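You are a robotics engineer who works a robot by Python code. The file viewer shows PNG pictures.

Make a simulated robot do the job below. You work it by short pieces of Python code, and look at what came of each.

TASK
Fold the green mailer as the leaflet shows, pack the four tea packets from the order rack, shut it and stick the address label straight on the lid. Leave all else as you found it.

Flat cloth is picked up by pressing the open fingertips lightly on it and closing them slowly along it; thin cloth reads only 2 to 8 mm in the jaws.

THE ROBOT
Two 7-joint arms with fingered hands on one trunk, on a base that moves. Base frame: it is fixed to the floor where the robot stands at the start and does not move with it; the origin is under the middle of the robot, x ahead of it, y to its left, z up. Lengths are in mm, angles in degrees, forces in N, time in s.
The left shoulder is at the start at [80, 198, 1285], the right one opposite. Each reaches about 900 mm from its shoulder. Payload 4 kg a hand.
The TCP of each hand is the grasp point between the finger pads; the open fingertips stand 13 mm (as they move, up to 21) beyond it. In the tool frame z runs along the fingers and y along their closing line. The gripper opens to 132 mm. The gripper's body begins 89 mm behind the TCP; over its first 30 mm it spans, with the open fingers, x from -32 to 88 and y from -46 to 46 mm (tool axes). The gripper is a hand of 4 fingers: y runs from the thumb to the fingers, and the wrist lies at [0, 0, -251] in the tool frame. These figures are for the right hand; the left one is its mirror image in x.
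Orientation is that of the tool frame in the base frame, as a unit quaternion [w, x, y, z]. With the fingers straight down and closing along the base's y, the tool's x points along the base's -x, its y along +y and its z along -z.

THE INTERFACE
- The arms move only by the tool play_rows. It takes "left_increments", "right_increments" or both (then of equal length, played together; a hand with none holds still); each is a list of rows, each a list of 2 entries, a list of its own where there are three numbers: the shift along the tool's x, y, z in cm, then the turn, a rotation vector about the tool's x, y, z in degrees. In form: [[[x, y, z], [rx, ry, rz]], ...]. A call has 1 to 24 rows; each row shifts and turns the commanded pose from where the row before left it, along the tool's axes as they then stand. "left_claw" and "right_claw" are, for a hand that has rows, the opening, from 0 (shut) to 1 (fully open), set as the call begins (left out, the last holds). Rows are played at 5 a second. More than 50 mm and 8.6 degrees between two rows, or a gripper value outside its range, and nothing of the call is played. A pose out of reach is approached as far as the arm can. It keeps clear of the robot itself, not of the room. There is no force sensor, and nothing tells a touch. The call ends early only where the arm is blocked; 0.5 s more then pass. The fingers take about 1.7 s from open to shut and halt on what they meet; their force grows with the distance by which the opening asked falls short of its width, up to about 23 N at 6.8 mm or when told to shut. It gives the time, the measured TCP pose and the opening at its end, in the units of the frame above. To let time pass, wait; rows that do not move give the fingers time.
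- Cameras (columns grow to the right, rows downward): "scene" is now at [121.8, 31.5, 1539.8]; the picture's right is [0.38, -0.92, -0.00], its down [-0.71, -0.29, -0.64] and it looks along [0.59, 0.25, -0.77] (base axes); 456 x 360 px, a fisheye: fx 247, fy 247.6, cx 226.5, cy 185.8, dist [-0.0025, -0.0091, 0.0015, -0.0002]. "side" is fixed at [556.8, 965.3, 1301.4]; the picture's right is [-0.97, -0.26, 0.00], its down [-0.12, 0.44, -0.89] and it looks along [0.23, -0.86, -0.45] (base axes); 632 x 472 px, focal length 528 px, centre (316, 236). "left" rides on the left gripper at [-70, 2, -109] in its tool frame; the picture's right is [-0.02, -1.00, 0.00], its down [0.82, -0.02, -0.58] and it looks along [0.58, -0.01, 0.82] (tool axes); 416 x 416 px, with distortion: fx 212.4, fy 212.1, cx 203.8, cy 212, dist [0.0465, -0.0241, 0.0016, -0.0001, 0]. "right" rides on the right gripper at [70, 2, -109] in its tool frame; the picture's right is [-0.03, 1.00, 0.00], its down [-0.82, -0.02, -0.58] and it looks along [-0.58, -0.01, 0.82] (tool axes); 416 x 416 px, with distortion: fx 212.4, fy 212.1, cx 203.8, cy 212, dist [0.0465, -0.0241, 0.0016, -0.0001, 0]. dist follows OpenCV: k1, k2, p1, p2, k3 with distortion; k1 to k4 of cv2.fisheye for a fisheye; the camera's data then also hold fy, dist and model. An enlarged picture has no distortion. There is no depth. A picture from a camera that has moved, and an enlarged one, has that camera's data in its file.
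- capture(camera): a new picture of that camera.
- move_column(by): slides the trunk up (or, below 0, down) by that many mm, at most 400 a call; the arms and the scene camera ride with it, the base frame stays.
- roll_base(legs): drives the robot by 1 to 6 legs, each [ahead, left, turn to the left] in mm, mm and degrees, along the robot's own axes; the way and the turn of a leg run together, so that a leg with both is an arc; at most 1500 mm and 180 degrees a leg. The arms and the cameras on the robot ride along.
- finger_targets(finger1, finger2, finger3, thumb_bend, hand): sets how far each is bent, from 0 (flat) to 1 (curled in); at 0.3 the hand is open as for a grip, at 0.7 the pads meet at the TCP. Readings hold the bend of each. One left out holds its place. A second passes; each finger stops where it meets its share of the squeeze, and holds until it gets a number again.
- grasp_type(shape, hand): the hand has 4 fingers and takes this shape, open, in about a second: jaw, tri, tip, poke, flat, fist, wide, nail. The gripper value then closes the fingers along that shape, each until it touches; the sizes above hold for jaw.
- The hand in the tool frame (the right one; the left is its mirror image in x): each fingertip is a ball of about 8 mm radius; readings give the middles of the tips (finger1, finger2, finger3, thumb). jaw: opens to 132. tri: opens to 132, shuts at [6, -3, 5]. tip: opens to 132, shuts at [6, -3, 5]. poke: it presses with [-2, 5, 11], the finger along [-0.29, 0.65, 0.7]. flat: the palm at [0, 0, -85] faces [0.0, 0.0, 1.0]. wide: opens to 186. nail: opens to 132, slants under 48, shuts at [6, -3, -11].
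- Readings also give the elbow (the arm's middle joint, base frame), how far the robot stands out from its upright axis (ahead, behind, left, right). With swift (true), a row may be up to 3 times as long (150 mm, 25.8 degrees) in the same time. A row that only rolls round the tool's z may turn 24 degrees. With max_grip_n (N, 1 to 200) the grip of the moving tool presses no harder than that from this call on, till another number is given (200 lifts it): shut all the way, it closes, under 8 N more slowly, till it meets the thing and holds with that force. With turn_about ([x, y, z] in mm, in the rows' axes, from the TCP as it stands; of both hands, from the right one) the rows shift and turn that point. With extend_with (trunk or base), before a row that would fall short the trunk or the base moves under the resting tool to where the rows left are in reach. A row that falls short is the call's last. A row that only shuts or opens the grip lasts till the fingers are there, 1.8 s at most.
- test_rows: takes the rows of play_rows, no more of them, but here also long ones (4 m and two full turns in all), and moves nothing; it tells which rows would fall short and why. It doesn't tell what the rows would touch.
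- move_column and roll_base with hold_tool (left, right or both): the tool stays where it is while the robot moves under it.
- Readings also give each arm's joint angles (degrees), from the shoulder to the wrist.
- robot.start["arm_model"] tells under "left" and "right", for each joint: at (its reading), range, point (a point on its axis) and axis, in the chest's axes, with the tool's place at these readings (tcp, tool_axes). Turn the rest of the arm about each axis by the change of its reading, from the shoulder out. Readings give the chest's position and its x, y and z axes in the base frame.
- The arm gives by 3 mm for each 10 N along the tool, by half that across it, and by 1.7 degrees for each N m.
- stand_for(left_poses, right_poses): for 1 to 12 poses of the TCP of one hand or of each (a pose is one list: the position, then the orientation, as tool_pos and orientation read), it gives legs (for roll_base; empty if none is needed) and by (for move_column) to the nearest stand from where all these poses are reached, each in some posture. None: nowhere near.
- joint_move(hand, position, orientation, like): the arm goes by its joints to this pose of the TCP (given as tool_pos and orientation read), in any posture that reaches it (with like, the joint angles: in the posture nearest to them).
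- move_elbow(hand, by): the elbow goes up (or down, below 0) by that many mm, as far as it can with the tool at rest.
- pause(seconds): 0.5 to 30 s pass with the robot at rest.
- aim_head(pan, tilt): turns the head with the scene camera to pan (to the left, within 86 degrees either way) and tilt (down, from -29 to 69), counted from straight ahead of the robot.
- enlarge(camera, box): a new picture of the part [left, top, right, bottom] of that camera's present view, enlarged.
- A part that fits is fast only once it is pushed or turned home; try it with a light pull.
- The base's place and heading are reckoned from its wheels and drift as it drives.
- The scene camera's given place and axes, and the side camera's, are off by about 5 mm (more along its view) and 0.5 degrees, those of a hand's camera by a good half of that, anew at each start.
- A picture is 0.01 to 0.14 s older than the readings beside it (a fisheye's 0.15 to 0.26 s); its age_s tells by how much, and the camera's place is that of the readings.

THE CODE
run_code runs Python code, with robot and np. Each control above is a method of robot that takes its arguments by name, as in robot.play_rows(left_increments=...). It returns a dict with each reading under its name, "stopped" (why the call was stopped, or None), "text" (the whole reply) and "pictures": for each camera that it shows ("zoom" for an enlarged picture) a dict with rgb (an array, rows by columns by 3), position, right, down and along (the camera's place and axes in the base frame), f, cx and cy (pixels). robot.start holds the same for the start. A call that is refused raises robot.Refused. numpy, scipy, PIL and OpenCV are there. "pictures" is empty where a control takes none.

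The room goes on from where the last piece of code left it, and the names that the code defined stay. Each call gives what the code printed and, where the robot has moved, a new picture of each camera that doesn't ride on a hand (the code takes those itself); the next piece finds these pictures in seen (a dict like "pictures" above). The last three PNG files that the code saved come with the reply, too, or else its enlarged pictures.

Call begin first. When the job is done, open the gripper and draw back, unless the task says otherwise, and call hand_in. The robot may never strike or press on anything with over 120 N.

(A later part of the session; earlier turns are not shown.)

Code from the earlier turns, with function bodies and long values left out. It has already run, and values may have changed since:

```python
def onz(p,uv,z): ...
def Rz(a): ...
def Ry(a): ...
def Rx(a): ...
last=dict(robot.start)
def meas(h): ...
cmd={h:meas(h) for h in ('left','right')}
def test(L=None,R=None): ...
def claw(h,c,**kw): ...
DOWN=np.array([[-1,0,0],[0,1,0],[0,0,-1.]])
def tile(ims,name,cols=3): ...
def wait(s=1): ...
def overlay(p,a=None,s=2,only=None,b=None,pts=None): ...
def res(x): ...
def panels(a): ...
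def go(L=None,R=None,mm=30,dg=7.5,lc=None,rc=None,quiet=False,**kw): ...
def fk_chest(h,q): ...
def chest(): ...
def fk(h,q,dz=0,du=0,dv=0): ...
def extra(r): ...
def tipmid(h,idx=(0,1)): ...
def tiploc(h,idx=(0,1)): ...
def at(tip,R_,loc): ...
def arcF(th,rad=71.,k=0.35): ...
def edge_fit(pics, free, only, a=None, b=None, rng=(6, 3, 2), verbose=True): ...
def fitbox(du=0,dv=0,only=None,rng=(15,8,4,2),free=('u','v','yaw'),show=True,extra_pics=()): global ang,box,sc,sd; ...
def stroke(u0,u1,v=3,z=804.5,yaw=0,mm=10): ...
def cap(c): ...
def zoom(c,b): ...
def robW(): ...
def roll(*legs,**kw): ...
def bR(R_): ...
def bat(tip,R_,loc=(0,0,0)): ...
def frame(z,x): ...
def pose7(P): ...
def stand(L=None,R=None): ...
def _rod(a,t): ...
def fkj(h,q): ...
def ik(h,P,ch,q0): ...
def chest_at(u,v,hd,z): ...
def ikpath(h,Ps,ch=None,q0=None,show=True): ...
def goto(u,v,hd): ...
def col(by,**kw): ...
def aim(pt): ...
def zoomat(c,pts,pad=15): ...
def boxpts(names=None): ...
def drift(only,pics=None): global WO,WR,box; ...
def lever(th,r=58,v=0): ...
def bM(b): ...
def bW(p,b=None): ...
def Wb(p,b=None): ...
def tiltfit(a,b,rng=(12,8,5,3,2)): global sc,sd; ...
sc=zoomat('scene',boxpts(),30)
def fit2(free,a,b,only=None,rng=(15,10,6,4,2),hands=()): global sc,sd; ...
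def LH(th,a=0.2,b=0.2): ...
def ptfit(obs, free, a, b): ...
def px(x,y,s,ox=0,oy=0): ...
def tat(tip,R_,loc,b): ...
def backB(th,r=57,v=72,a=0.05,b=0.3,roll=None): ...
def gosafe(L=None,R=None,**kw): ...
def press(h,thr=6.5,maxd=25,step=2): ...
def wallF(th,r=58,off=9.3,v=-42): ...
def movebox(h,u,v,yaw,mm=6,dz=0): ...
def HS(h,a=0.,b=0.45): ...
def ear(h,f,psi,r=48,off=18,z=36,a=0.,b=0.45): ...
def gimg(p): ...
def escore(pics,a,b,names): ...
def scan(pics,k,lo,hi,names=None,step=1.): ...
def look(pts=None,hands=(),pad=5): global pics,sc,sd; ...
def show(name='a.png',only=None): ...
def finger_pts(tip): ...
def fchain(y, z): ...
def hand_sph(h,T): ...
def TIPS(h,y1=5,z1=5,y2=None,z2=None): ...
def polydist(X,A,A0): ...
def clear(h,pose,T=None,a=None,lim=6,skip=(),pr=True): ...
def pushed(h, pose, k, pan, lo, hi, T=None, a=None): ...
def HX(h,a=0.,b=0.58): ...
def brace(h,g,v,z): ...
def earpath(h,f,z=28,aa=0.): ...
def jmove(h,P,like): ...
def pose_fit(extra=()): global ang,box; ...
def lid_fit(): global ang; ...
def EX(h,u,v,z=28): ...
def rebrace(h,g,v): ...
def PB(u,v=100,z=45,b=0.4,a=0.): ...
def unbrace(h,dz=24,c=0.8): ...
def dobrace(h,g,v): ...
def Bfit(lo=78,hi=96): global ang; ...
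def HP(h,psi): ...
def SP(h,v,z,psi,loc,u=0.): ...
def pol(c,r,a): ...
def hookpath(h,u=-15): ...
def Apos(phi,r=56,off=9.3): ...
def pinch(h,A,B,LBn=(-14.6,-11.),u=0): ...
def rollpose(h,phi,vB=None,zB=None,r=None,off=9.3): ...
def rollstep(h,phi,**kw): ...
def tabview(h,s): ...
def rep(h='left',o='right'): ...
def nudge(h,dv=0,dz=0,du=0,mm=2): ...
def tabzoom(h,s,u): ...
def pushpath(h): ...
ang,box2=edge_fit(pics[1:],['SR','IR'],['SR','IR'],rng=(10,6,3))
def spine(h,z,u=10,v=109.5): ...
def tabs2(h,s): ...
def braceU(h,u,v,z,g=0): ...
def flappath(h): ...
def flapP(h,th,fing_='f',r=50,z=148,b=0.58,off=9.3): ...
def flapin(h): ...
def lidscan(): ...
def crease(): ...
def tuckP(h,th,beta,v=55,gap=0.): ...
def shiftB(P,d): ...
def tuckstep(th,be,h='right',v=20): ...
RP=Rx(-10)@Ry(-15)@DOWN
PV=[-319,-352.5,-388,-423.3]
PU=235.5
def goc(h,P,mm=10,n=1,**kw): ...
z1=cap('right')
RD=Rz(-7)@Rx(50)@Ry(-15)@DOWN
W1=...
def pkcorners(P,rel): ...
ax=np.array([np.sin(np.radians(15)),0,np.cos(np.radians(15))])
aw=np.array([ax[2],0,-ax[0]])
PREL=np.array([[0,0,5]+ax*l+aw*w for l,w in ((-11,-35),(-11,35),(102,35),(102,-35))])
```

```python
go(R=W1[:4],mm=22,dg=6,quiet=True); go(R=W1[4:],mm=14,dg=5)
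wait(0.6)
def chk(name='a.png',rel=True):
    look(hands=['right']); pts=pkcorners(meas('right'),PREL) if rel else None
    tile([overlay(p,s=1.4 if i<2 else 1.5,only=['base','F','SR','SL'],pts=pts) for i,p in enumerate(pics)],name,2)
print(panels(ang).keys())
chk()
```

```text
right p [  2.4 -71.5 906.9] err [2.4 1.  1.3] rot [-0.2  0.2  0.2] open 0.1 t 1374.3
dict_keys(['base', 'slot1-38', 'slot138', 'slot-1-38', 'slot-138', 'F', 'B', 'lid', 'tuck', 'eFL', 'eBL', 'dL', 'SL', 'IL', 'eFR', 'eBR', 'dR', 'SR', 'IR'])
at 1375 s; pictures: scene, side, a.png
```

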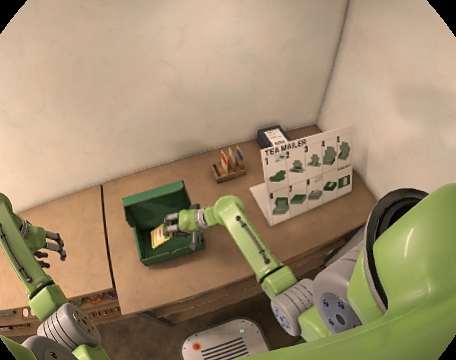

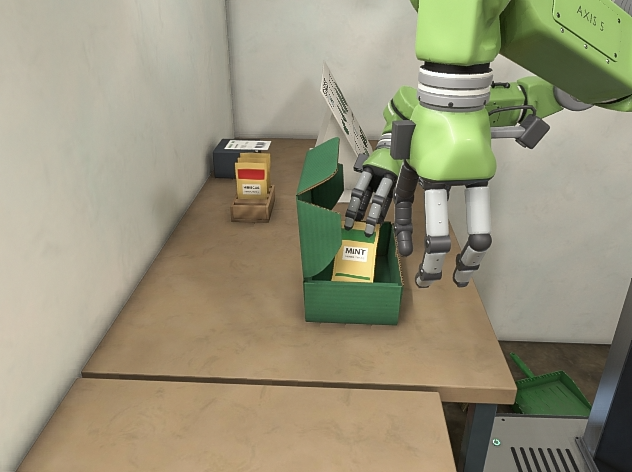

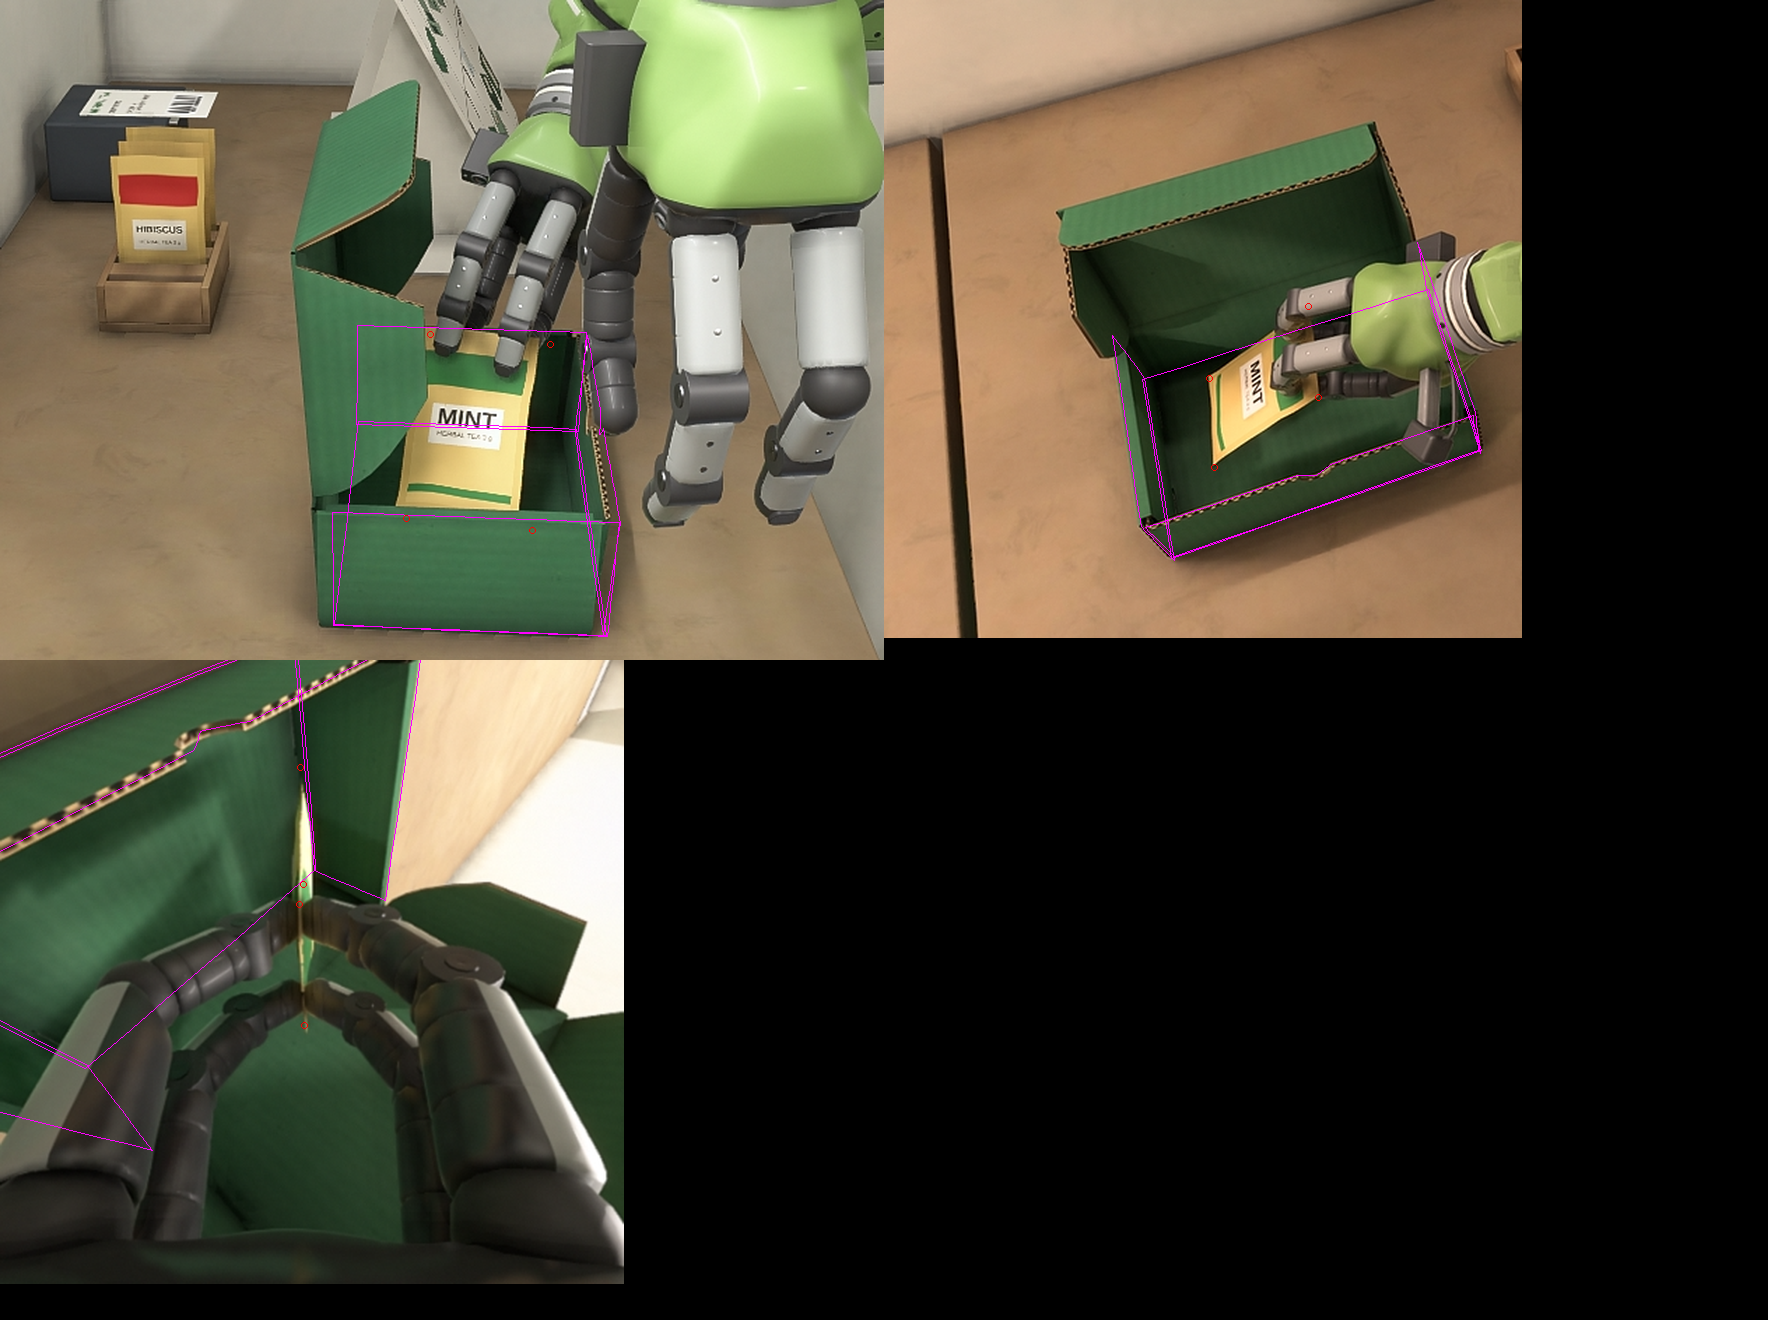

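```python
def lay(zt=68,u=-5,v=-16):
    goc('right',bat([u,v,zt],RD,[0,0,5]),mm=6)
    clear('right',meas('right'),TIPS('right',15),lim=12)
    claw('right',0.10); wait(0.8)
    p,R_=cmd['right']; go(R=[(p-R_[:,2]*22+[0,0,2],None)],mm=4,quiet=True); wait(0.5)
    go(R=[bat([-25,-30,150],RD,[0,0,5])],mm=14,quiet=True)
lay(); chk(rel=False)
```

```text
right at [  5.2 -74.5 874.4] resid [ 0.2 -0.   0.8]
  SR 11.6 f3prox [ -15. -115.   71.] [-0.  -0.8 -0.5]; IR 6.6 f3prox [ -13. -109.   71.] [ 0.  -0.9 -0.5]
at 1383 s; pictures: scene, side, a.png
```

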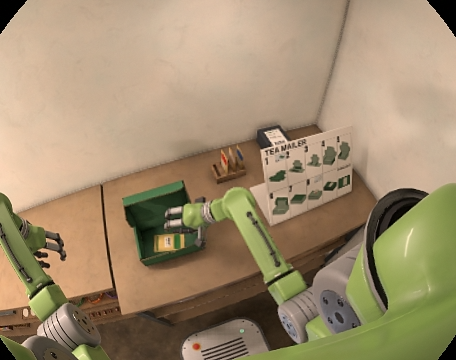

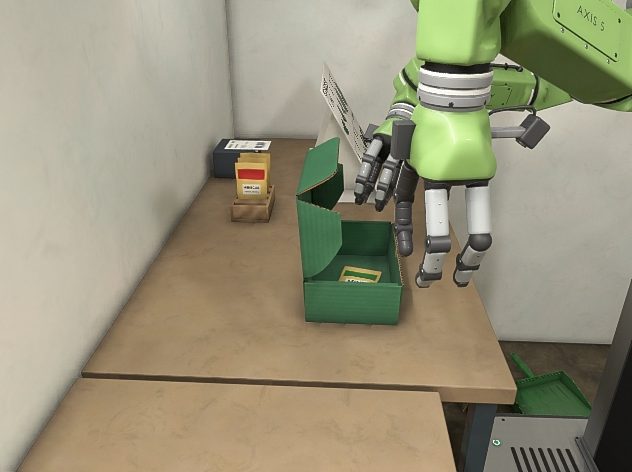

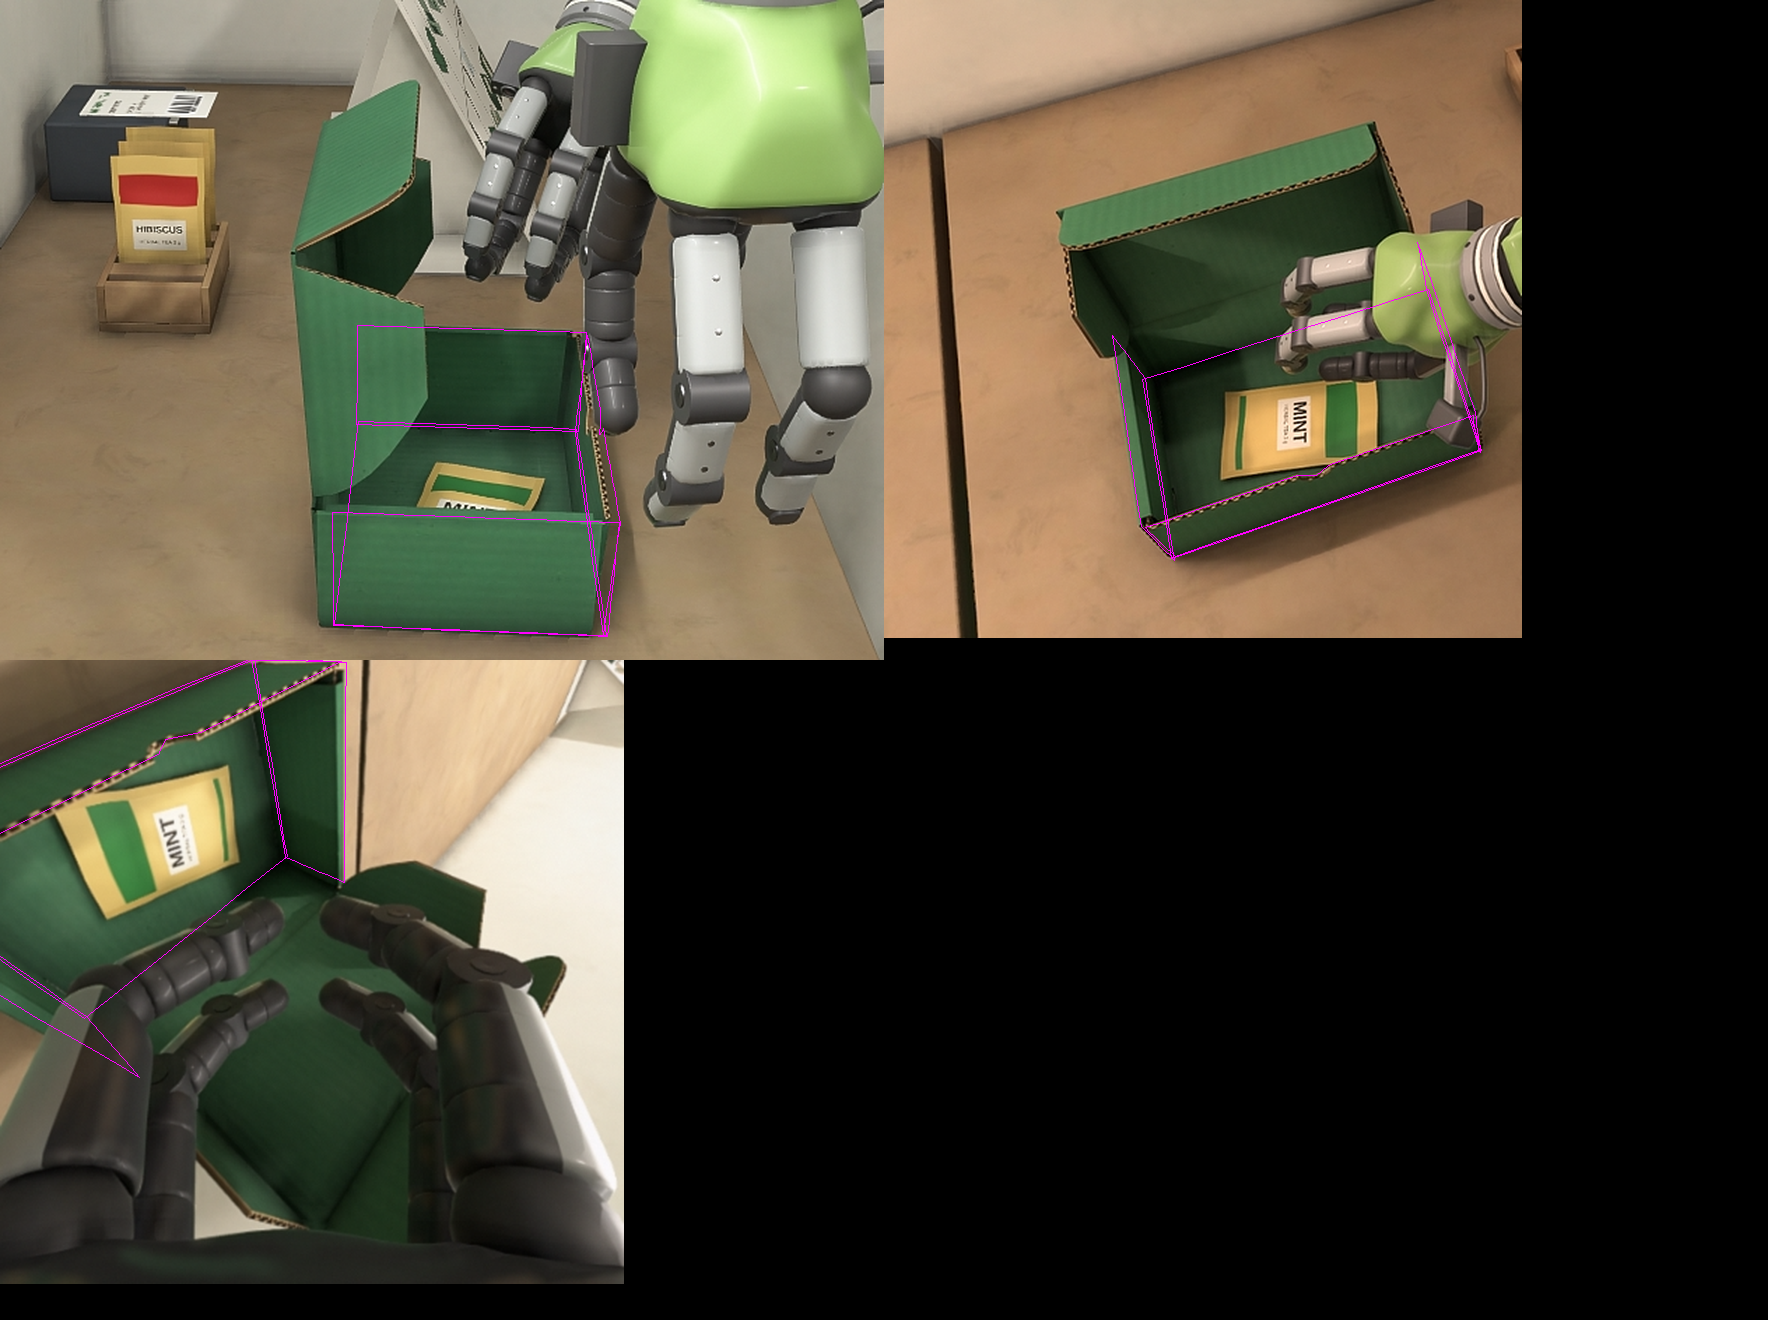

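```python
for uv in ((1225,393),(1377,382),(1221,478)):
    print(Wb(onz(sc,(np.array(uv)-[884,0]+0.5)/1.4-0.5,805)))
for uv in ((108,918),(238,862),(228,766)):
    print(Wb(onz(pics[2],(np.array(uv)-[0,660]+0.5)/1.5-0.5,805)))
def back_to(i):
    Wr=[W1[3],W1[2],W1[1],at([230,-315,990],RP,[0,0,5])]
    go(R=Wr,mm=30,dg=7,quiet=True,rc=0.12)
    go(R=[at([PU-3,PV[i]+2,950],RP,[0,0,5])],mm=15,quiet=True)
    goc('right',at([PU,PV[i]+1,936],RP,[0,0,5]),mm=8); wait(0.6)
    z1=zoom('right',[90,60,310,280])
    pts=np.array([[200.5,PV[i],918.7],[270.5,PV[i],918.7]])
    tile([overlay(z1,s=1.5,only=[],pts=pts),zoomat('side',np.array([[100,-300,800],[300,-450,1080]]),10)],'a.png',2)
back_to(1)
```

```text
[38.1 56.2  2.5]
[  6.7 -54.8   2.5]
[-27.5  70.8   2.5]
[ 15.9 -56.8   2.5]
[40.8 53.5  2.5]
[-26.8  69.7   2.5]
right at [ 231.8 -351.3  939.3] resid [-2.4 -0.6 -1.5]
at 1391 s; pictures: scene, side, a.png
```

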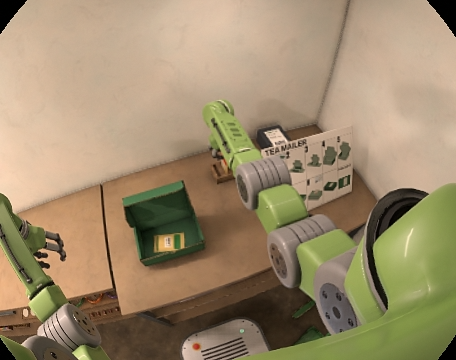

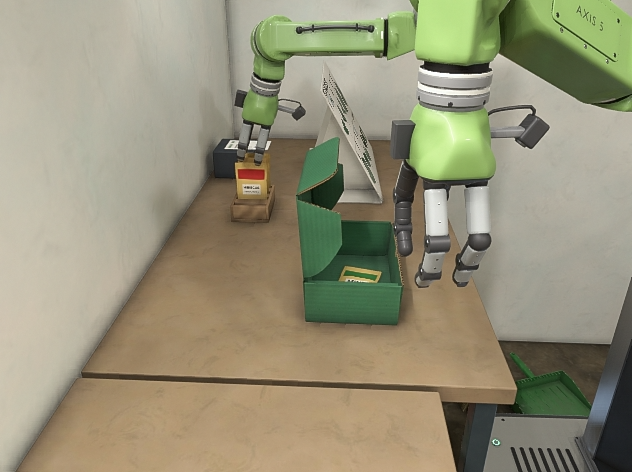

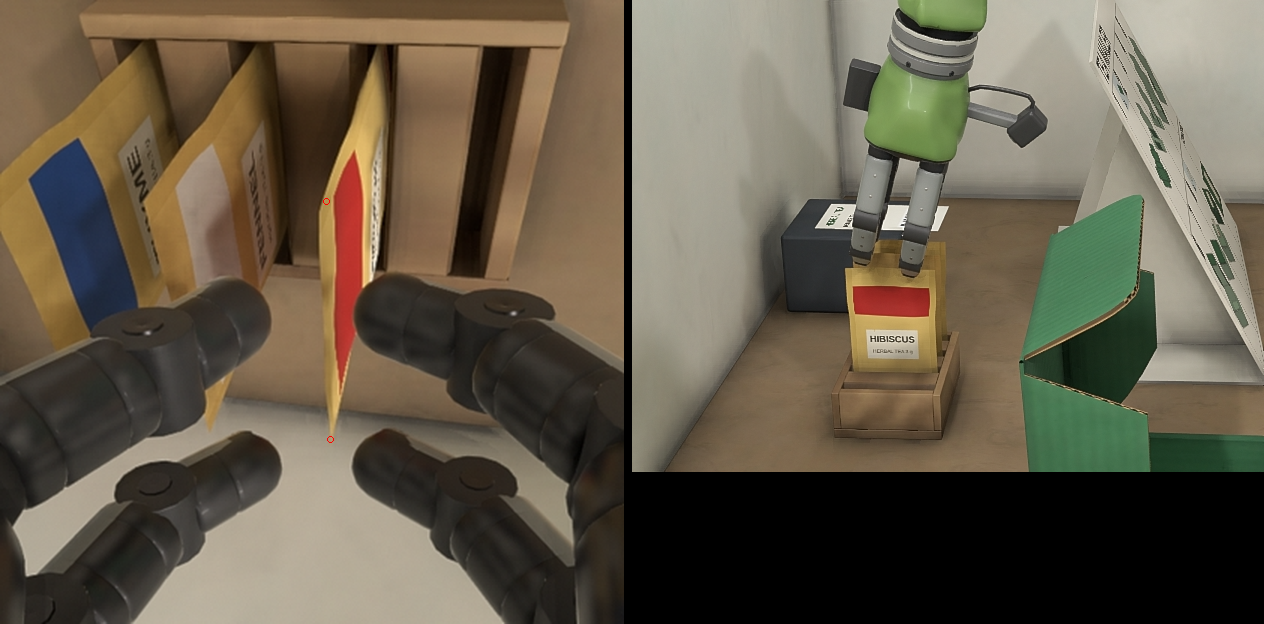

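```python
def pick(i):
    goc('right',at([PU,PV[i]+0.5,906],RP,[0,0,5]),mm=6)
    claw('right',0.0,max_grip_n=10); wait(1.2)
    z0=cap('right')
    go(R=[(cmd['right'][0]+[0,2,50],None)],mm=5,quiet=True); wait(0.5)
    z1=cap('right')
    tile([z0,z1,overlay(zoomat('side',np.array([[100,-300,800],[300,-450,1080]]),10),s=1,only=[])],'a.png',3)
    print(last['right_fingertips'])
pick(1)
RD=Rz(-4)@Rx(50)@Ry(-15)@DOWN
for tip in ([-1,-16,70],[-8,-12,90],[-22,-15,140]):
    P=bat(tip,RD,[0,0,5]); print(tip,end=' '); clear('right',P,TIPS('right',15),lim=15)
```

```text
right at [ 231.9 -350.4  910.3] resid [-2.3  0.8 -0.5]
[[17.7, 5.0, 5.1], [-18.1, 5.7, 3.9], [-18.0, -6.2, 4.8], [17.4, -7.1, 4.4]]
[-1, -16, 70]   dR 8.2 block [  23. -105.  145.] [ 1.   0.2 -0.1]; SR 11.8 f3prox [  -7. -115.   71.] [ 0.  -0.8 -0.6]; IR 6.7 f3prox [  -6. -109.   71.] [-0.  -0.8 -0.5]
[-8, -12, 90]   
[-22, -15, 140]
at 1399 s; pictures: scene, side, a.png
```

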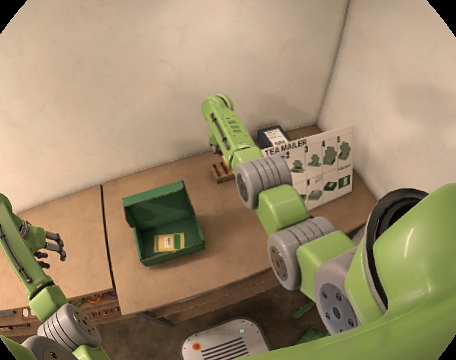

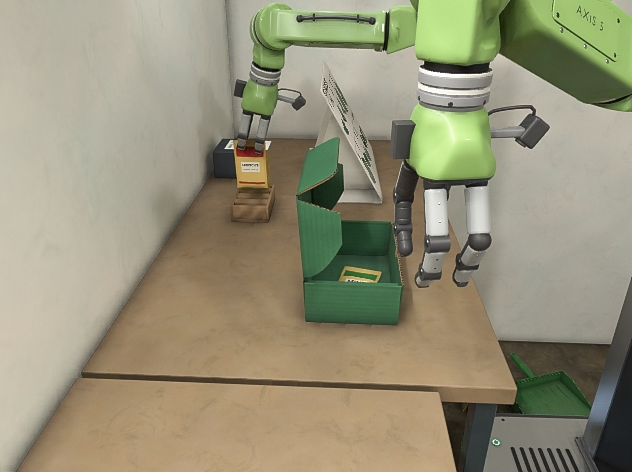

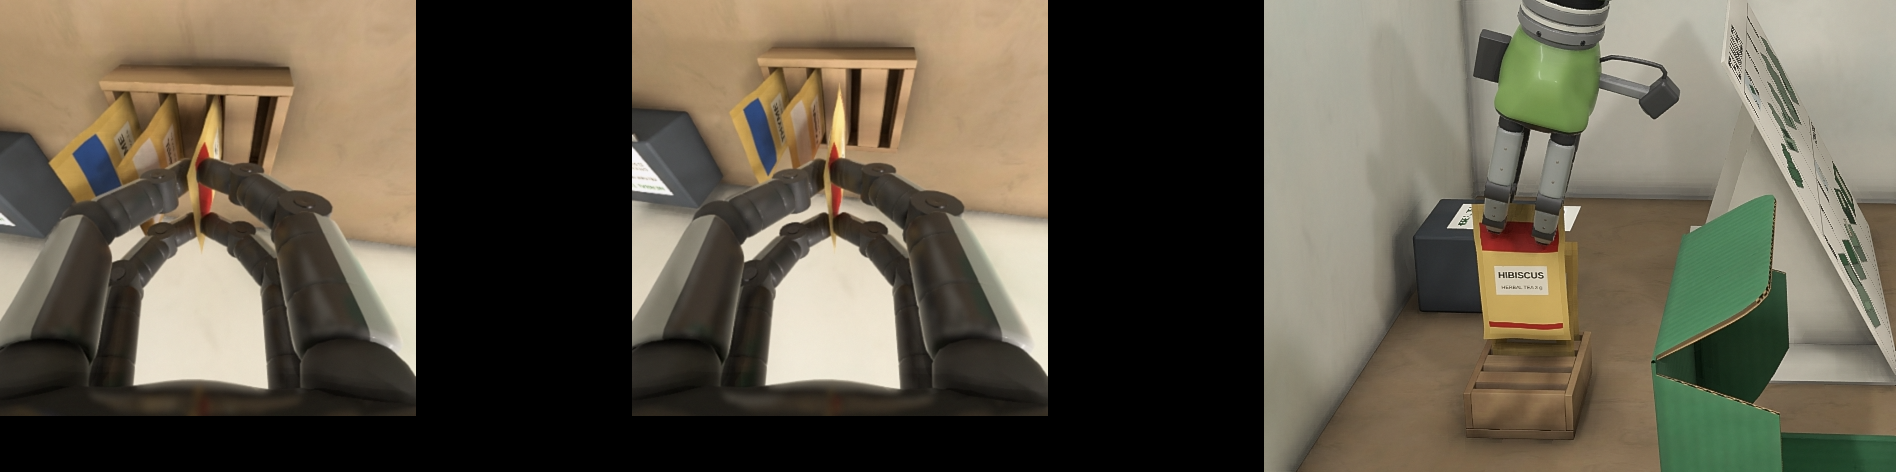

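```python
def carry():
    W=W1[:4]+[bat([-30,-25,160],RD,[0,0,5]),bat([-8,-14,102],RD,[0,0,5])]
    go(R=W[:4],mm=22,dg=6,quiet=True); go(R=W[4:],mm=14,dg=5,quiet=True)
carry(); lay(zt=70,u=-1,v=-17); chk(rel=False)
```

```text
right at [  9.4 -76.8 875.6] resid [ 0.2 -1.2 -0. ]
  dR 8.9 block [  23. -105.  146.] [ 1.   0.3 -0.1]; SR 10.1 f3prox [  -7. -115.   71.] [ 0.  -0.8 -0.6]; IR 5.0 f3prox [  -5. -109.   71.] [-0.  -0.8 -0.6]
at 1414 s; pictures: scene, side, a.png
```

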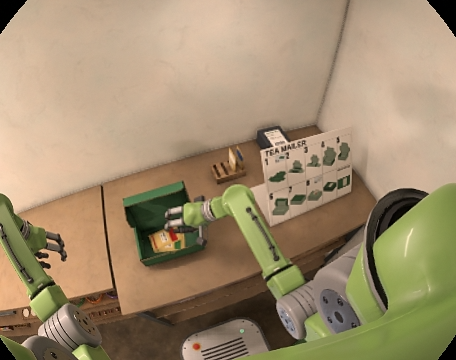

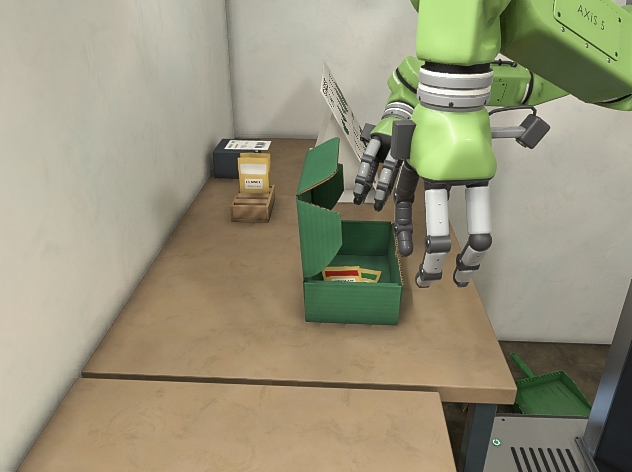

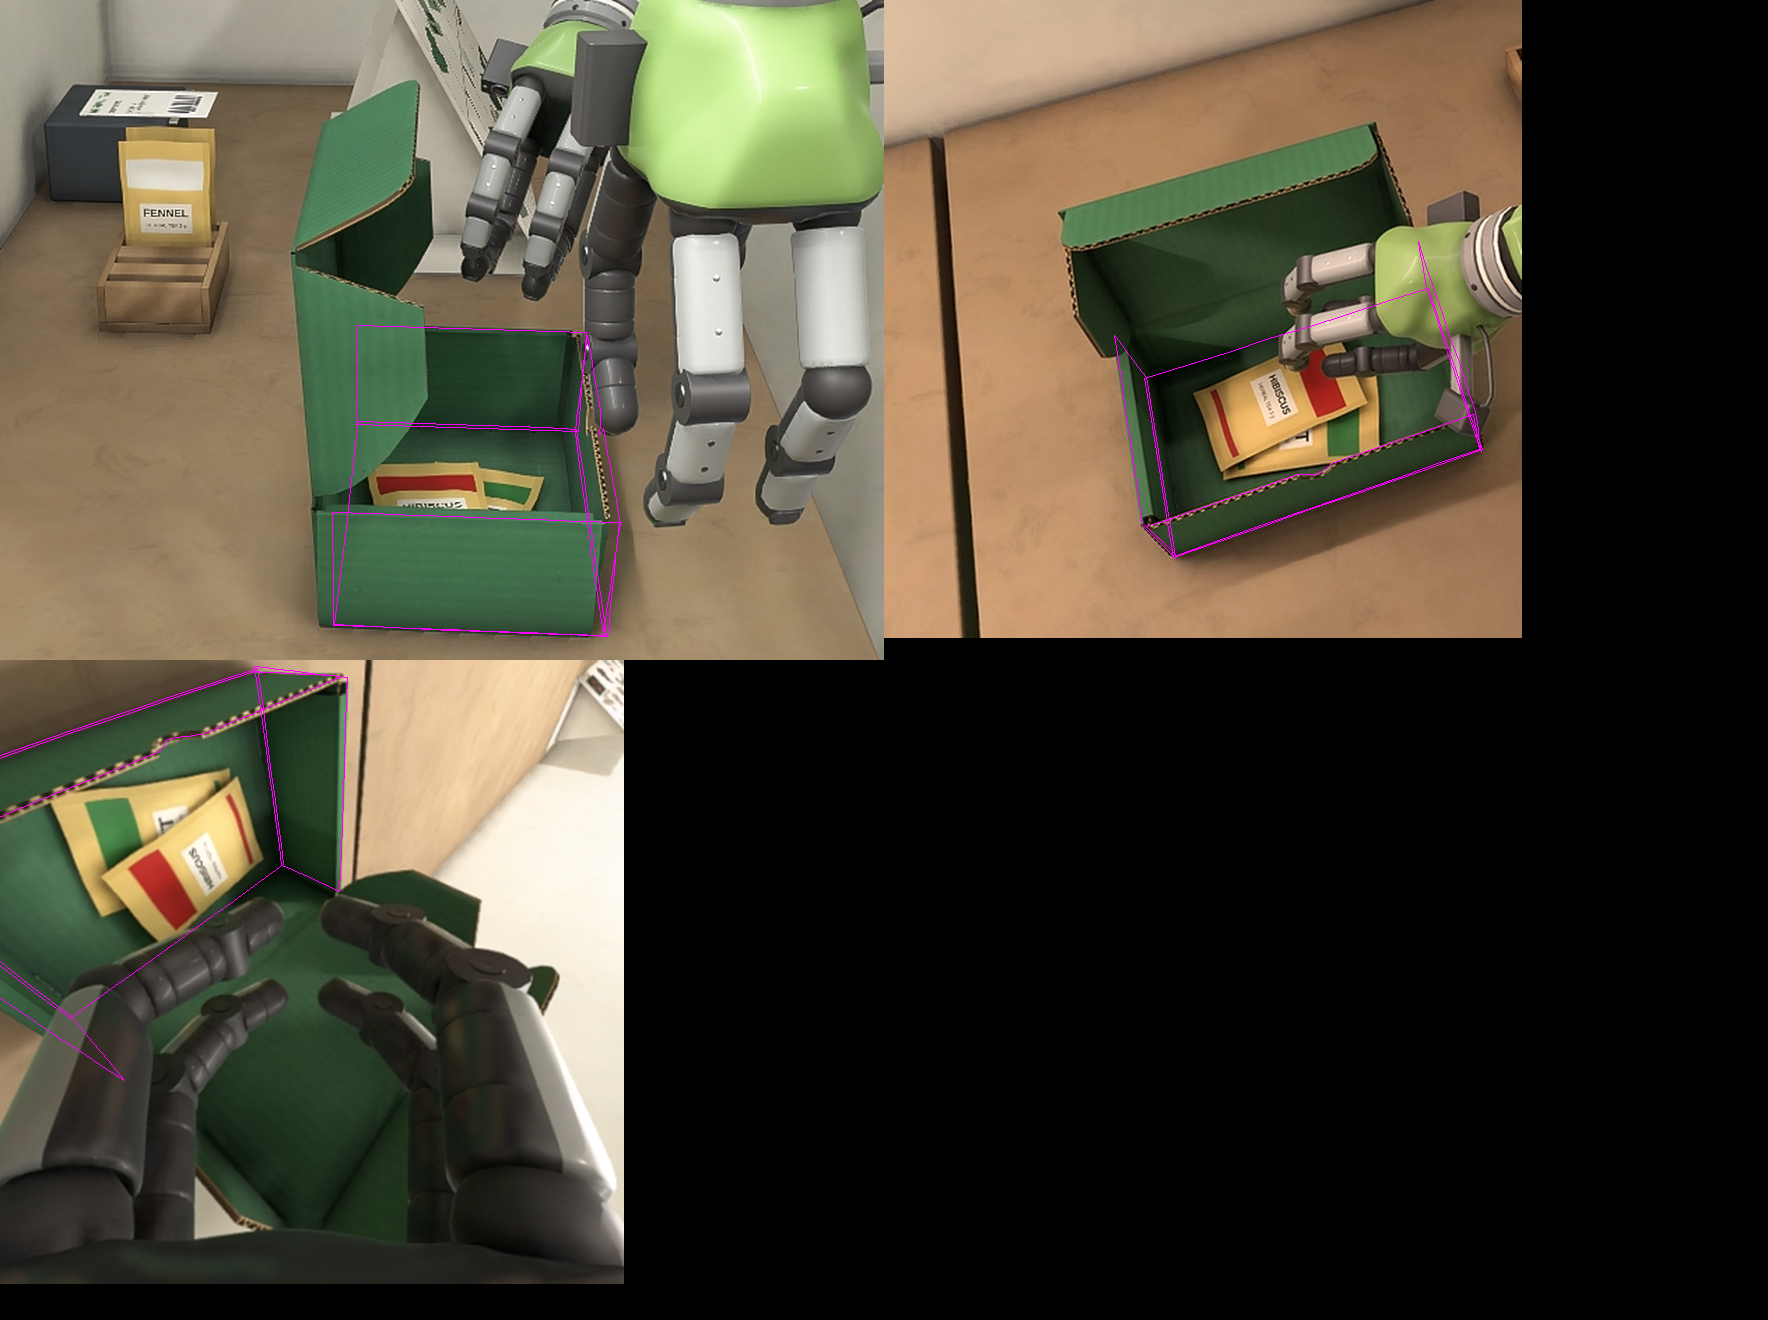

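```python
back_to(2)
print(last['right_elbow'] if 'right_elbow' in last else [k for k in last.keys()])
```

```text
right at [ 236.6 -385.4  941.4] resid [2.4 0.8 0.6]
[592.5, -98.9, 1235.3]
at 1421 s; pictures: scene, side, a.png
```

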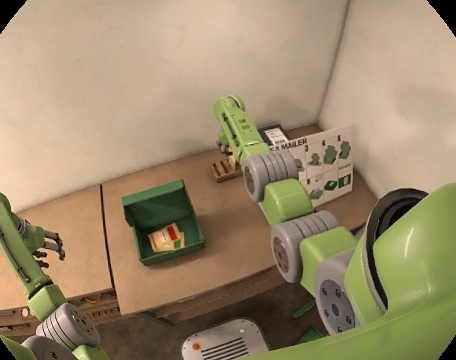

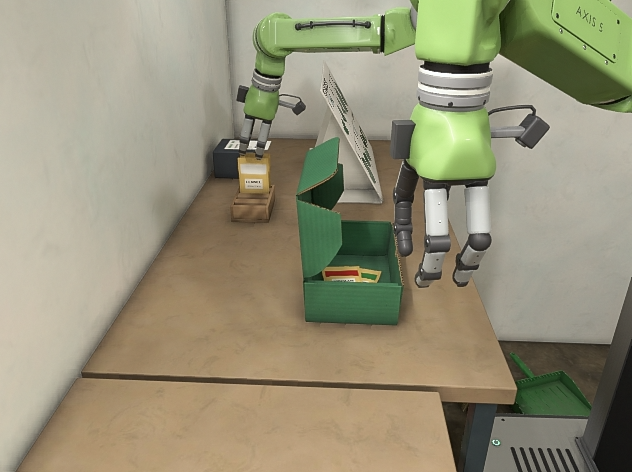

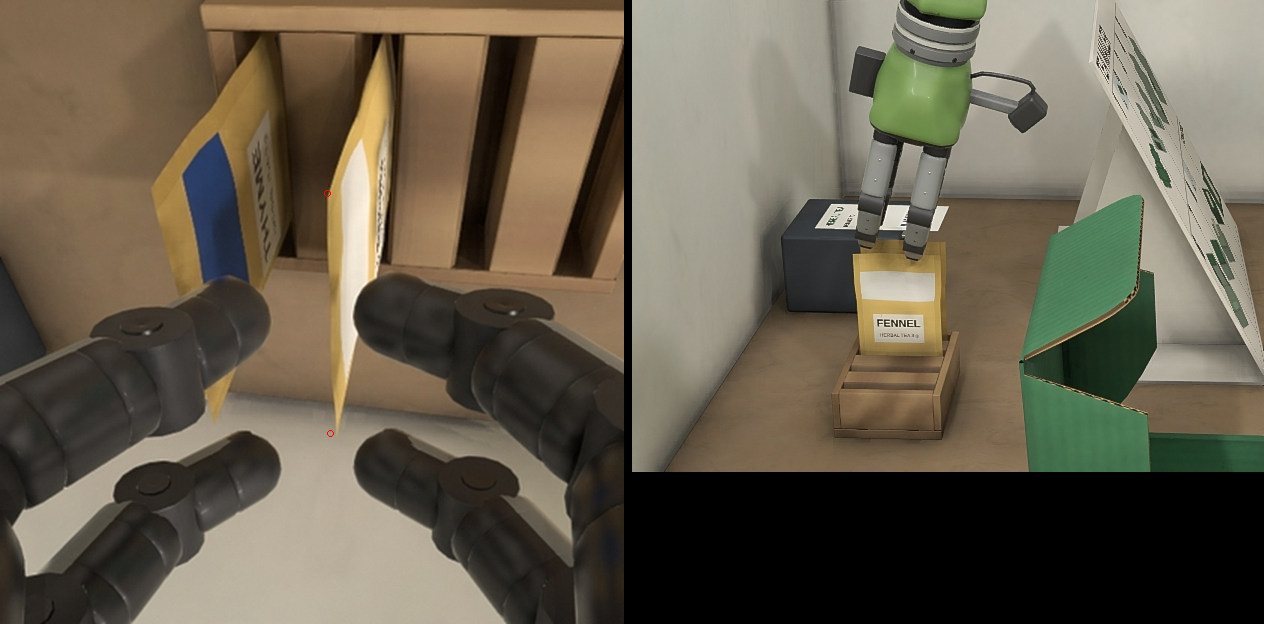

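```python
pick(2)
```

```text
right at [ 233.6 -386.4  910.7] resid [-0.6  0.3 -0.1]
[[17.5, 5.7, 4.8], [-17.6, 5.9, 4.1], [-17.0, -5.3, 5.3], [18.0, -7.0, 5.0]]
at 1430 s; pictures: scene, side, a.png
```

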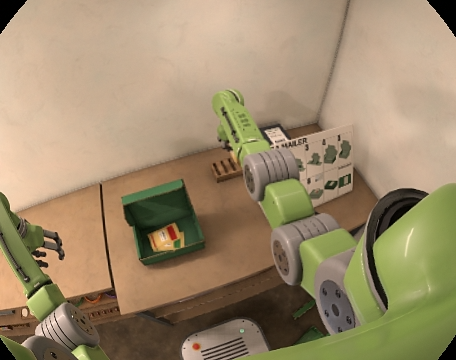

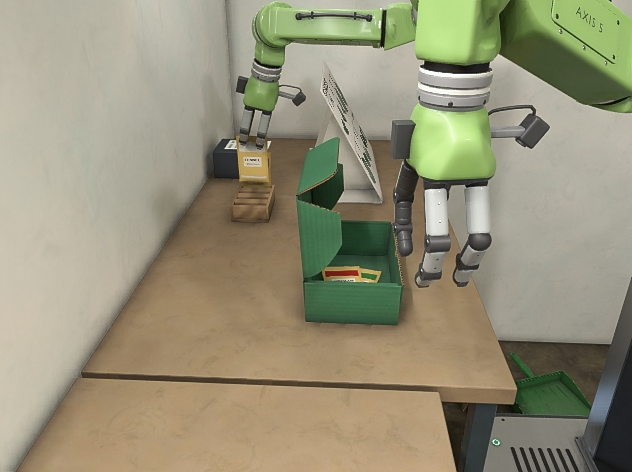

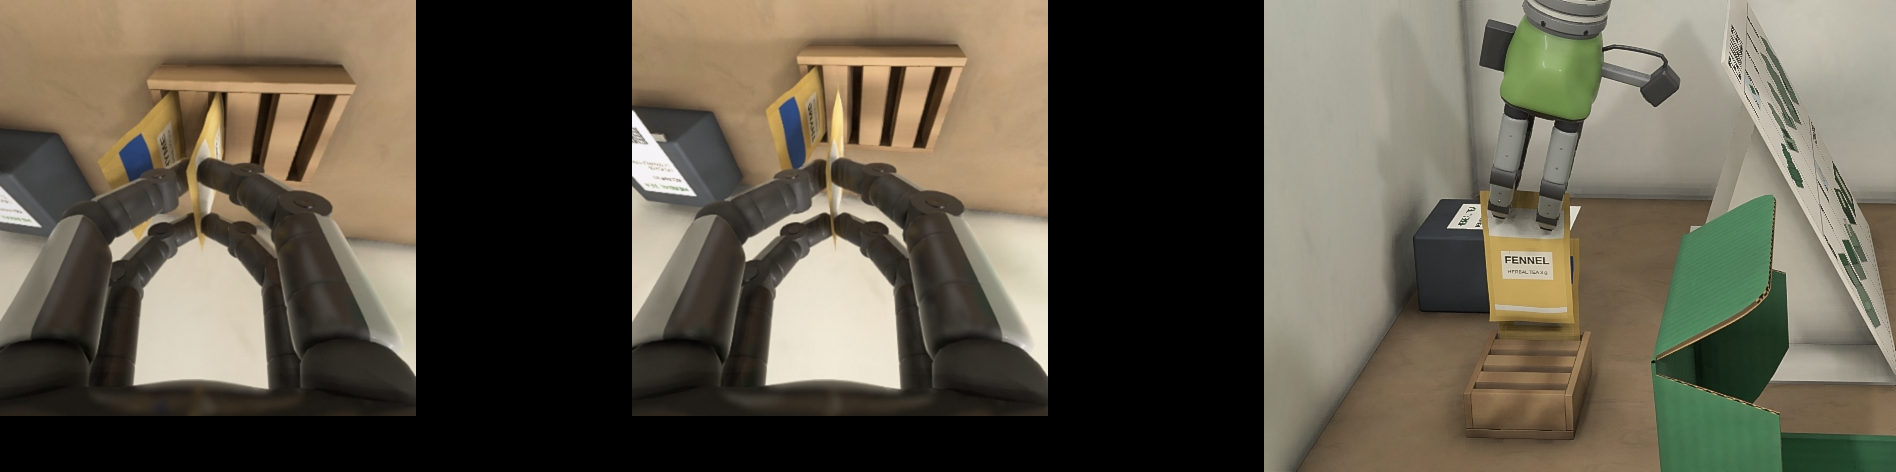

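```python
clear('right',bat([-1,-24,76],RD,[0,0,5]),TIPS('right',15),lim=15)
carry(); lay(zt=76,u=-1,v=-23); chk(rel=False)
```

```text
eFR 12.6 f4prox [ -40. -112.   67.] [-0.  -0.8 -0.6]; dR 11.7 block [  24. -105.  151.] [ 0.9  0.5 -0.1]; SR 8.6 f3prox [  -4. -115.   71.] [ 0.  -0.8 -0.6]; IR 3.5 f3prox [  -3. -109.   71.] [ 0.  -0.8 -0.6]
right at [  9.2 -81.7 881.2] resid [ 0.  -0.2 -0.4]
  dR 11.3 block [  24. -105.  151.] [ 0.9  0.5 -0.1]; SR 8.9 f3prox [  -5. -115.   71.] [ 0.  -0.8 -0.6]; IR 3.8 f3prox [  -3. -109.   71.] [-0.  -0.8 -0.6]
at 1446 s; pictures: scene, side, a.png
```

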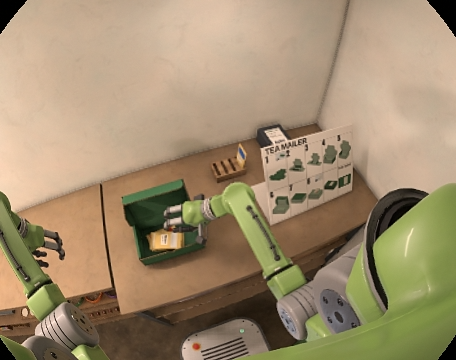

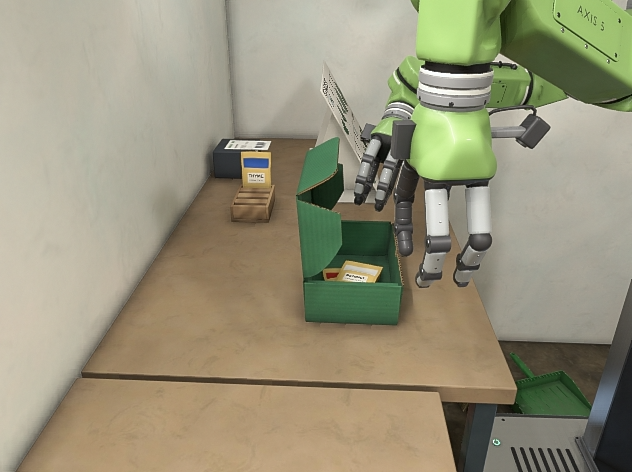

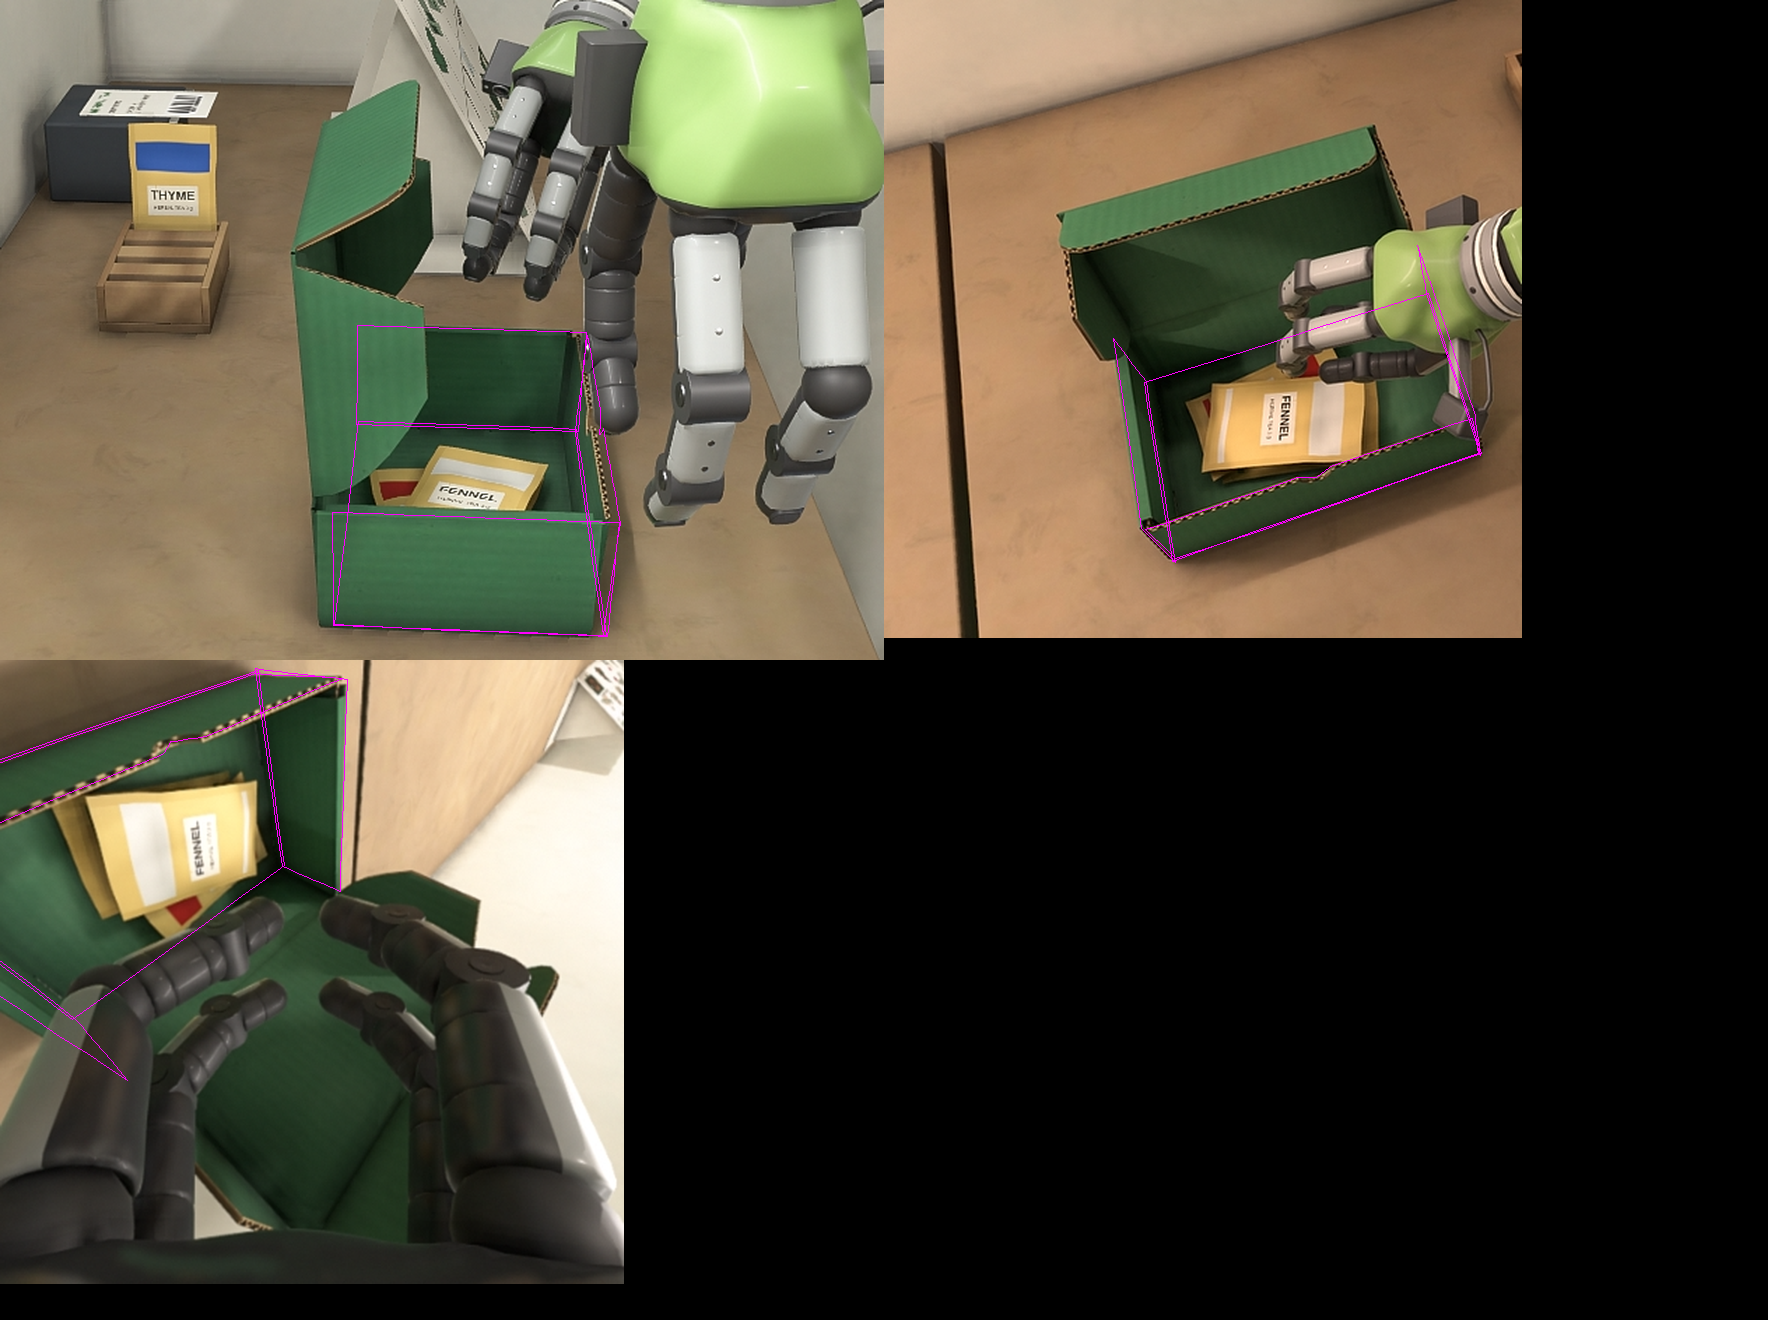

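```python
go(R=[W1[3],W1[2],W1[1],at([232,-315,990],RP,[0,0,5])],mm=30,dg=7,quiet=True,rc=0.12)
go(R=[at([PU+2,-385,950],RP,[0,0,5])],mm=15,quiet=True)
wait(0.5)
p,R_=meas('right'); print('cam',p+R_@[74,2,-115])
pl=np.array([[94,-416,1068],[129,-416,800],[-63,-416,800],[110,-416,945]])
a=zoomat('side',np.array([[-70,-300,800],[300,-450,1150]]),10); b=zoomat('scene',np.array([[-70,-300,800],[300,-600,1150]]),10)
tile([overlay(a,s=1.4,only=[],pts=pl),overlay(b,s=1.4,only=[],pts=pl)],'a.png',2)
```

```text
cam [ 138.8 -365.1 1050.3]
at 1452 s; pictures: scene, side, a.png
```

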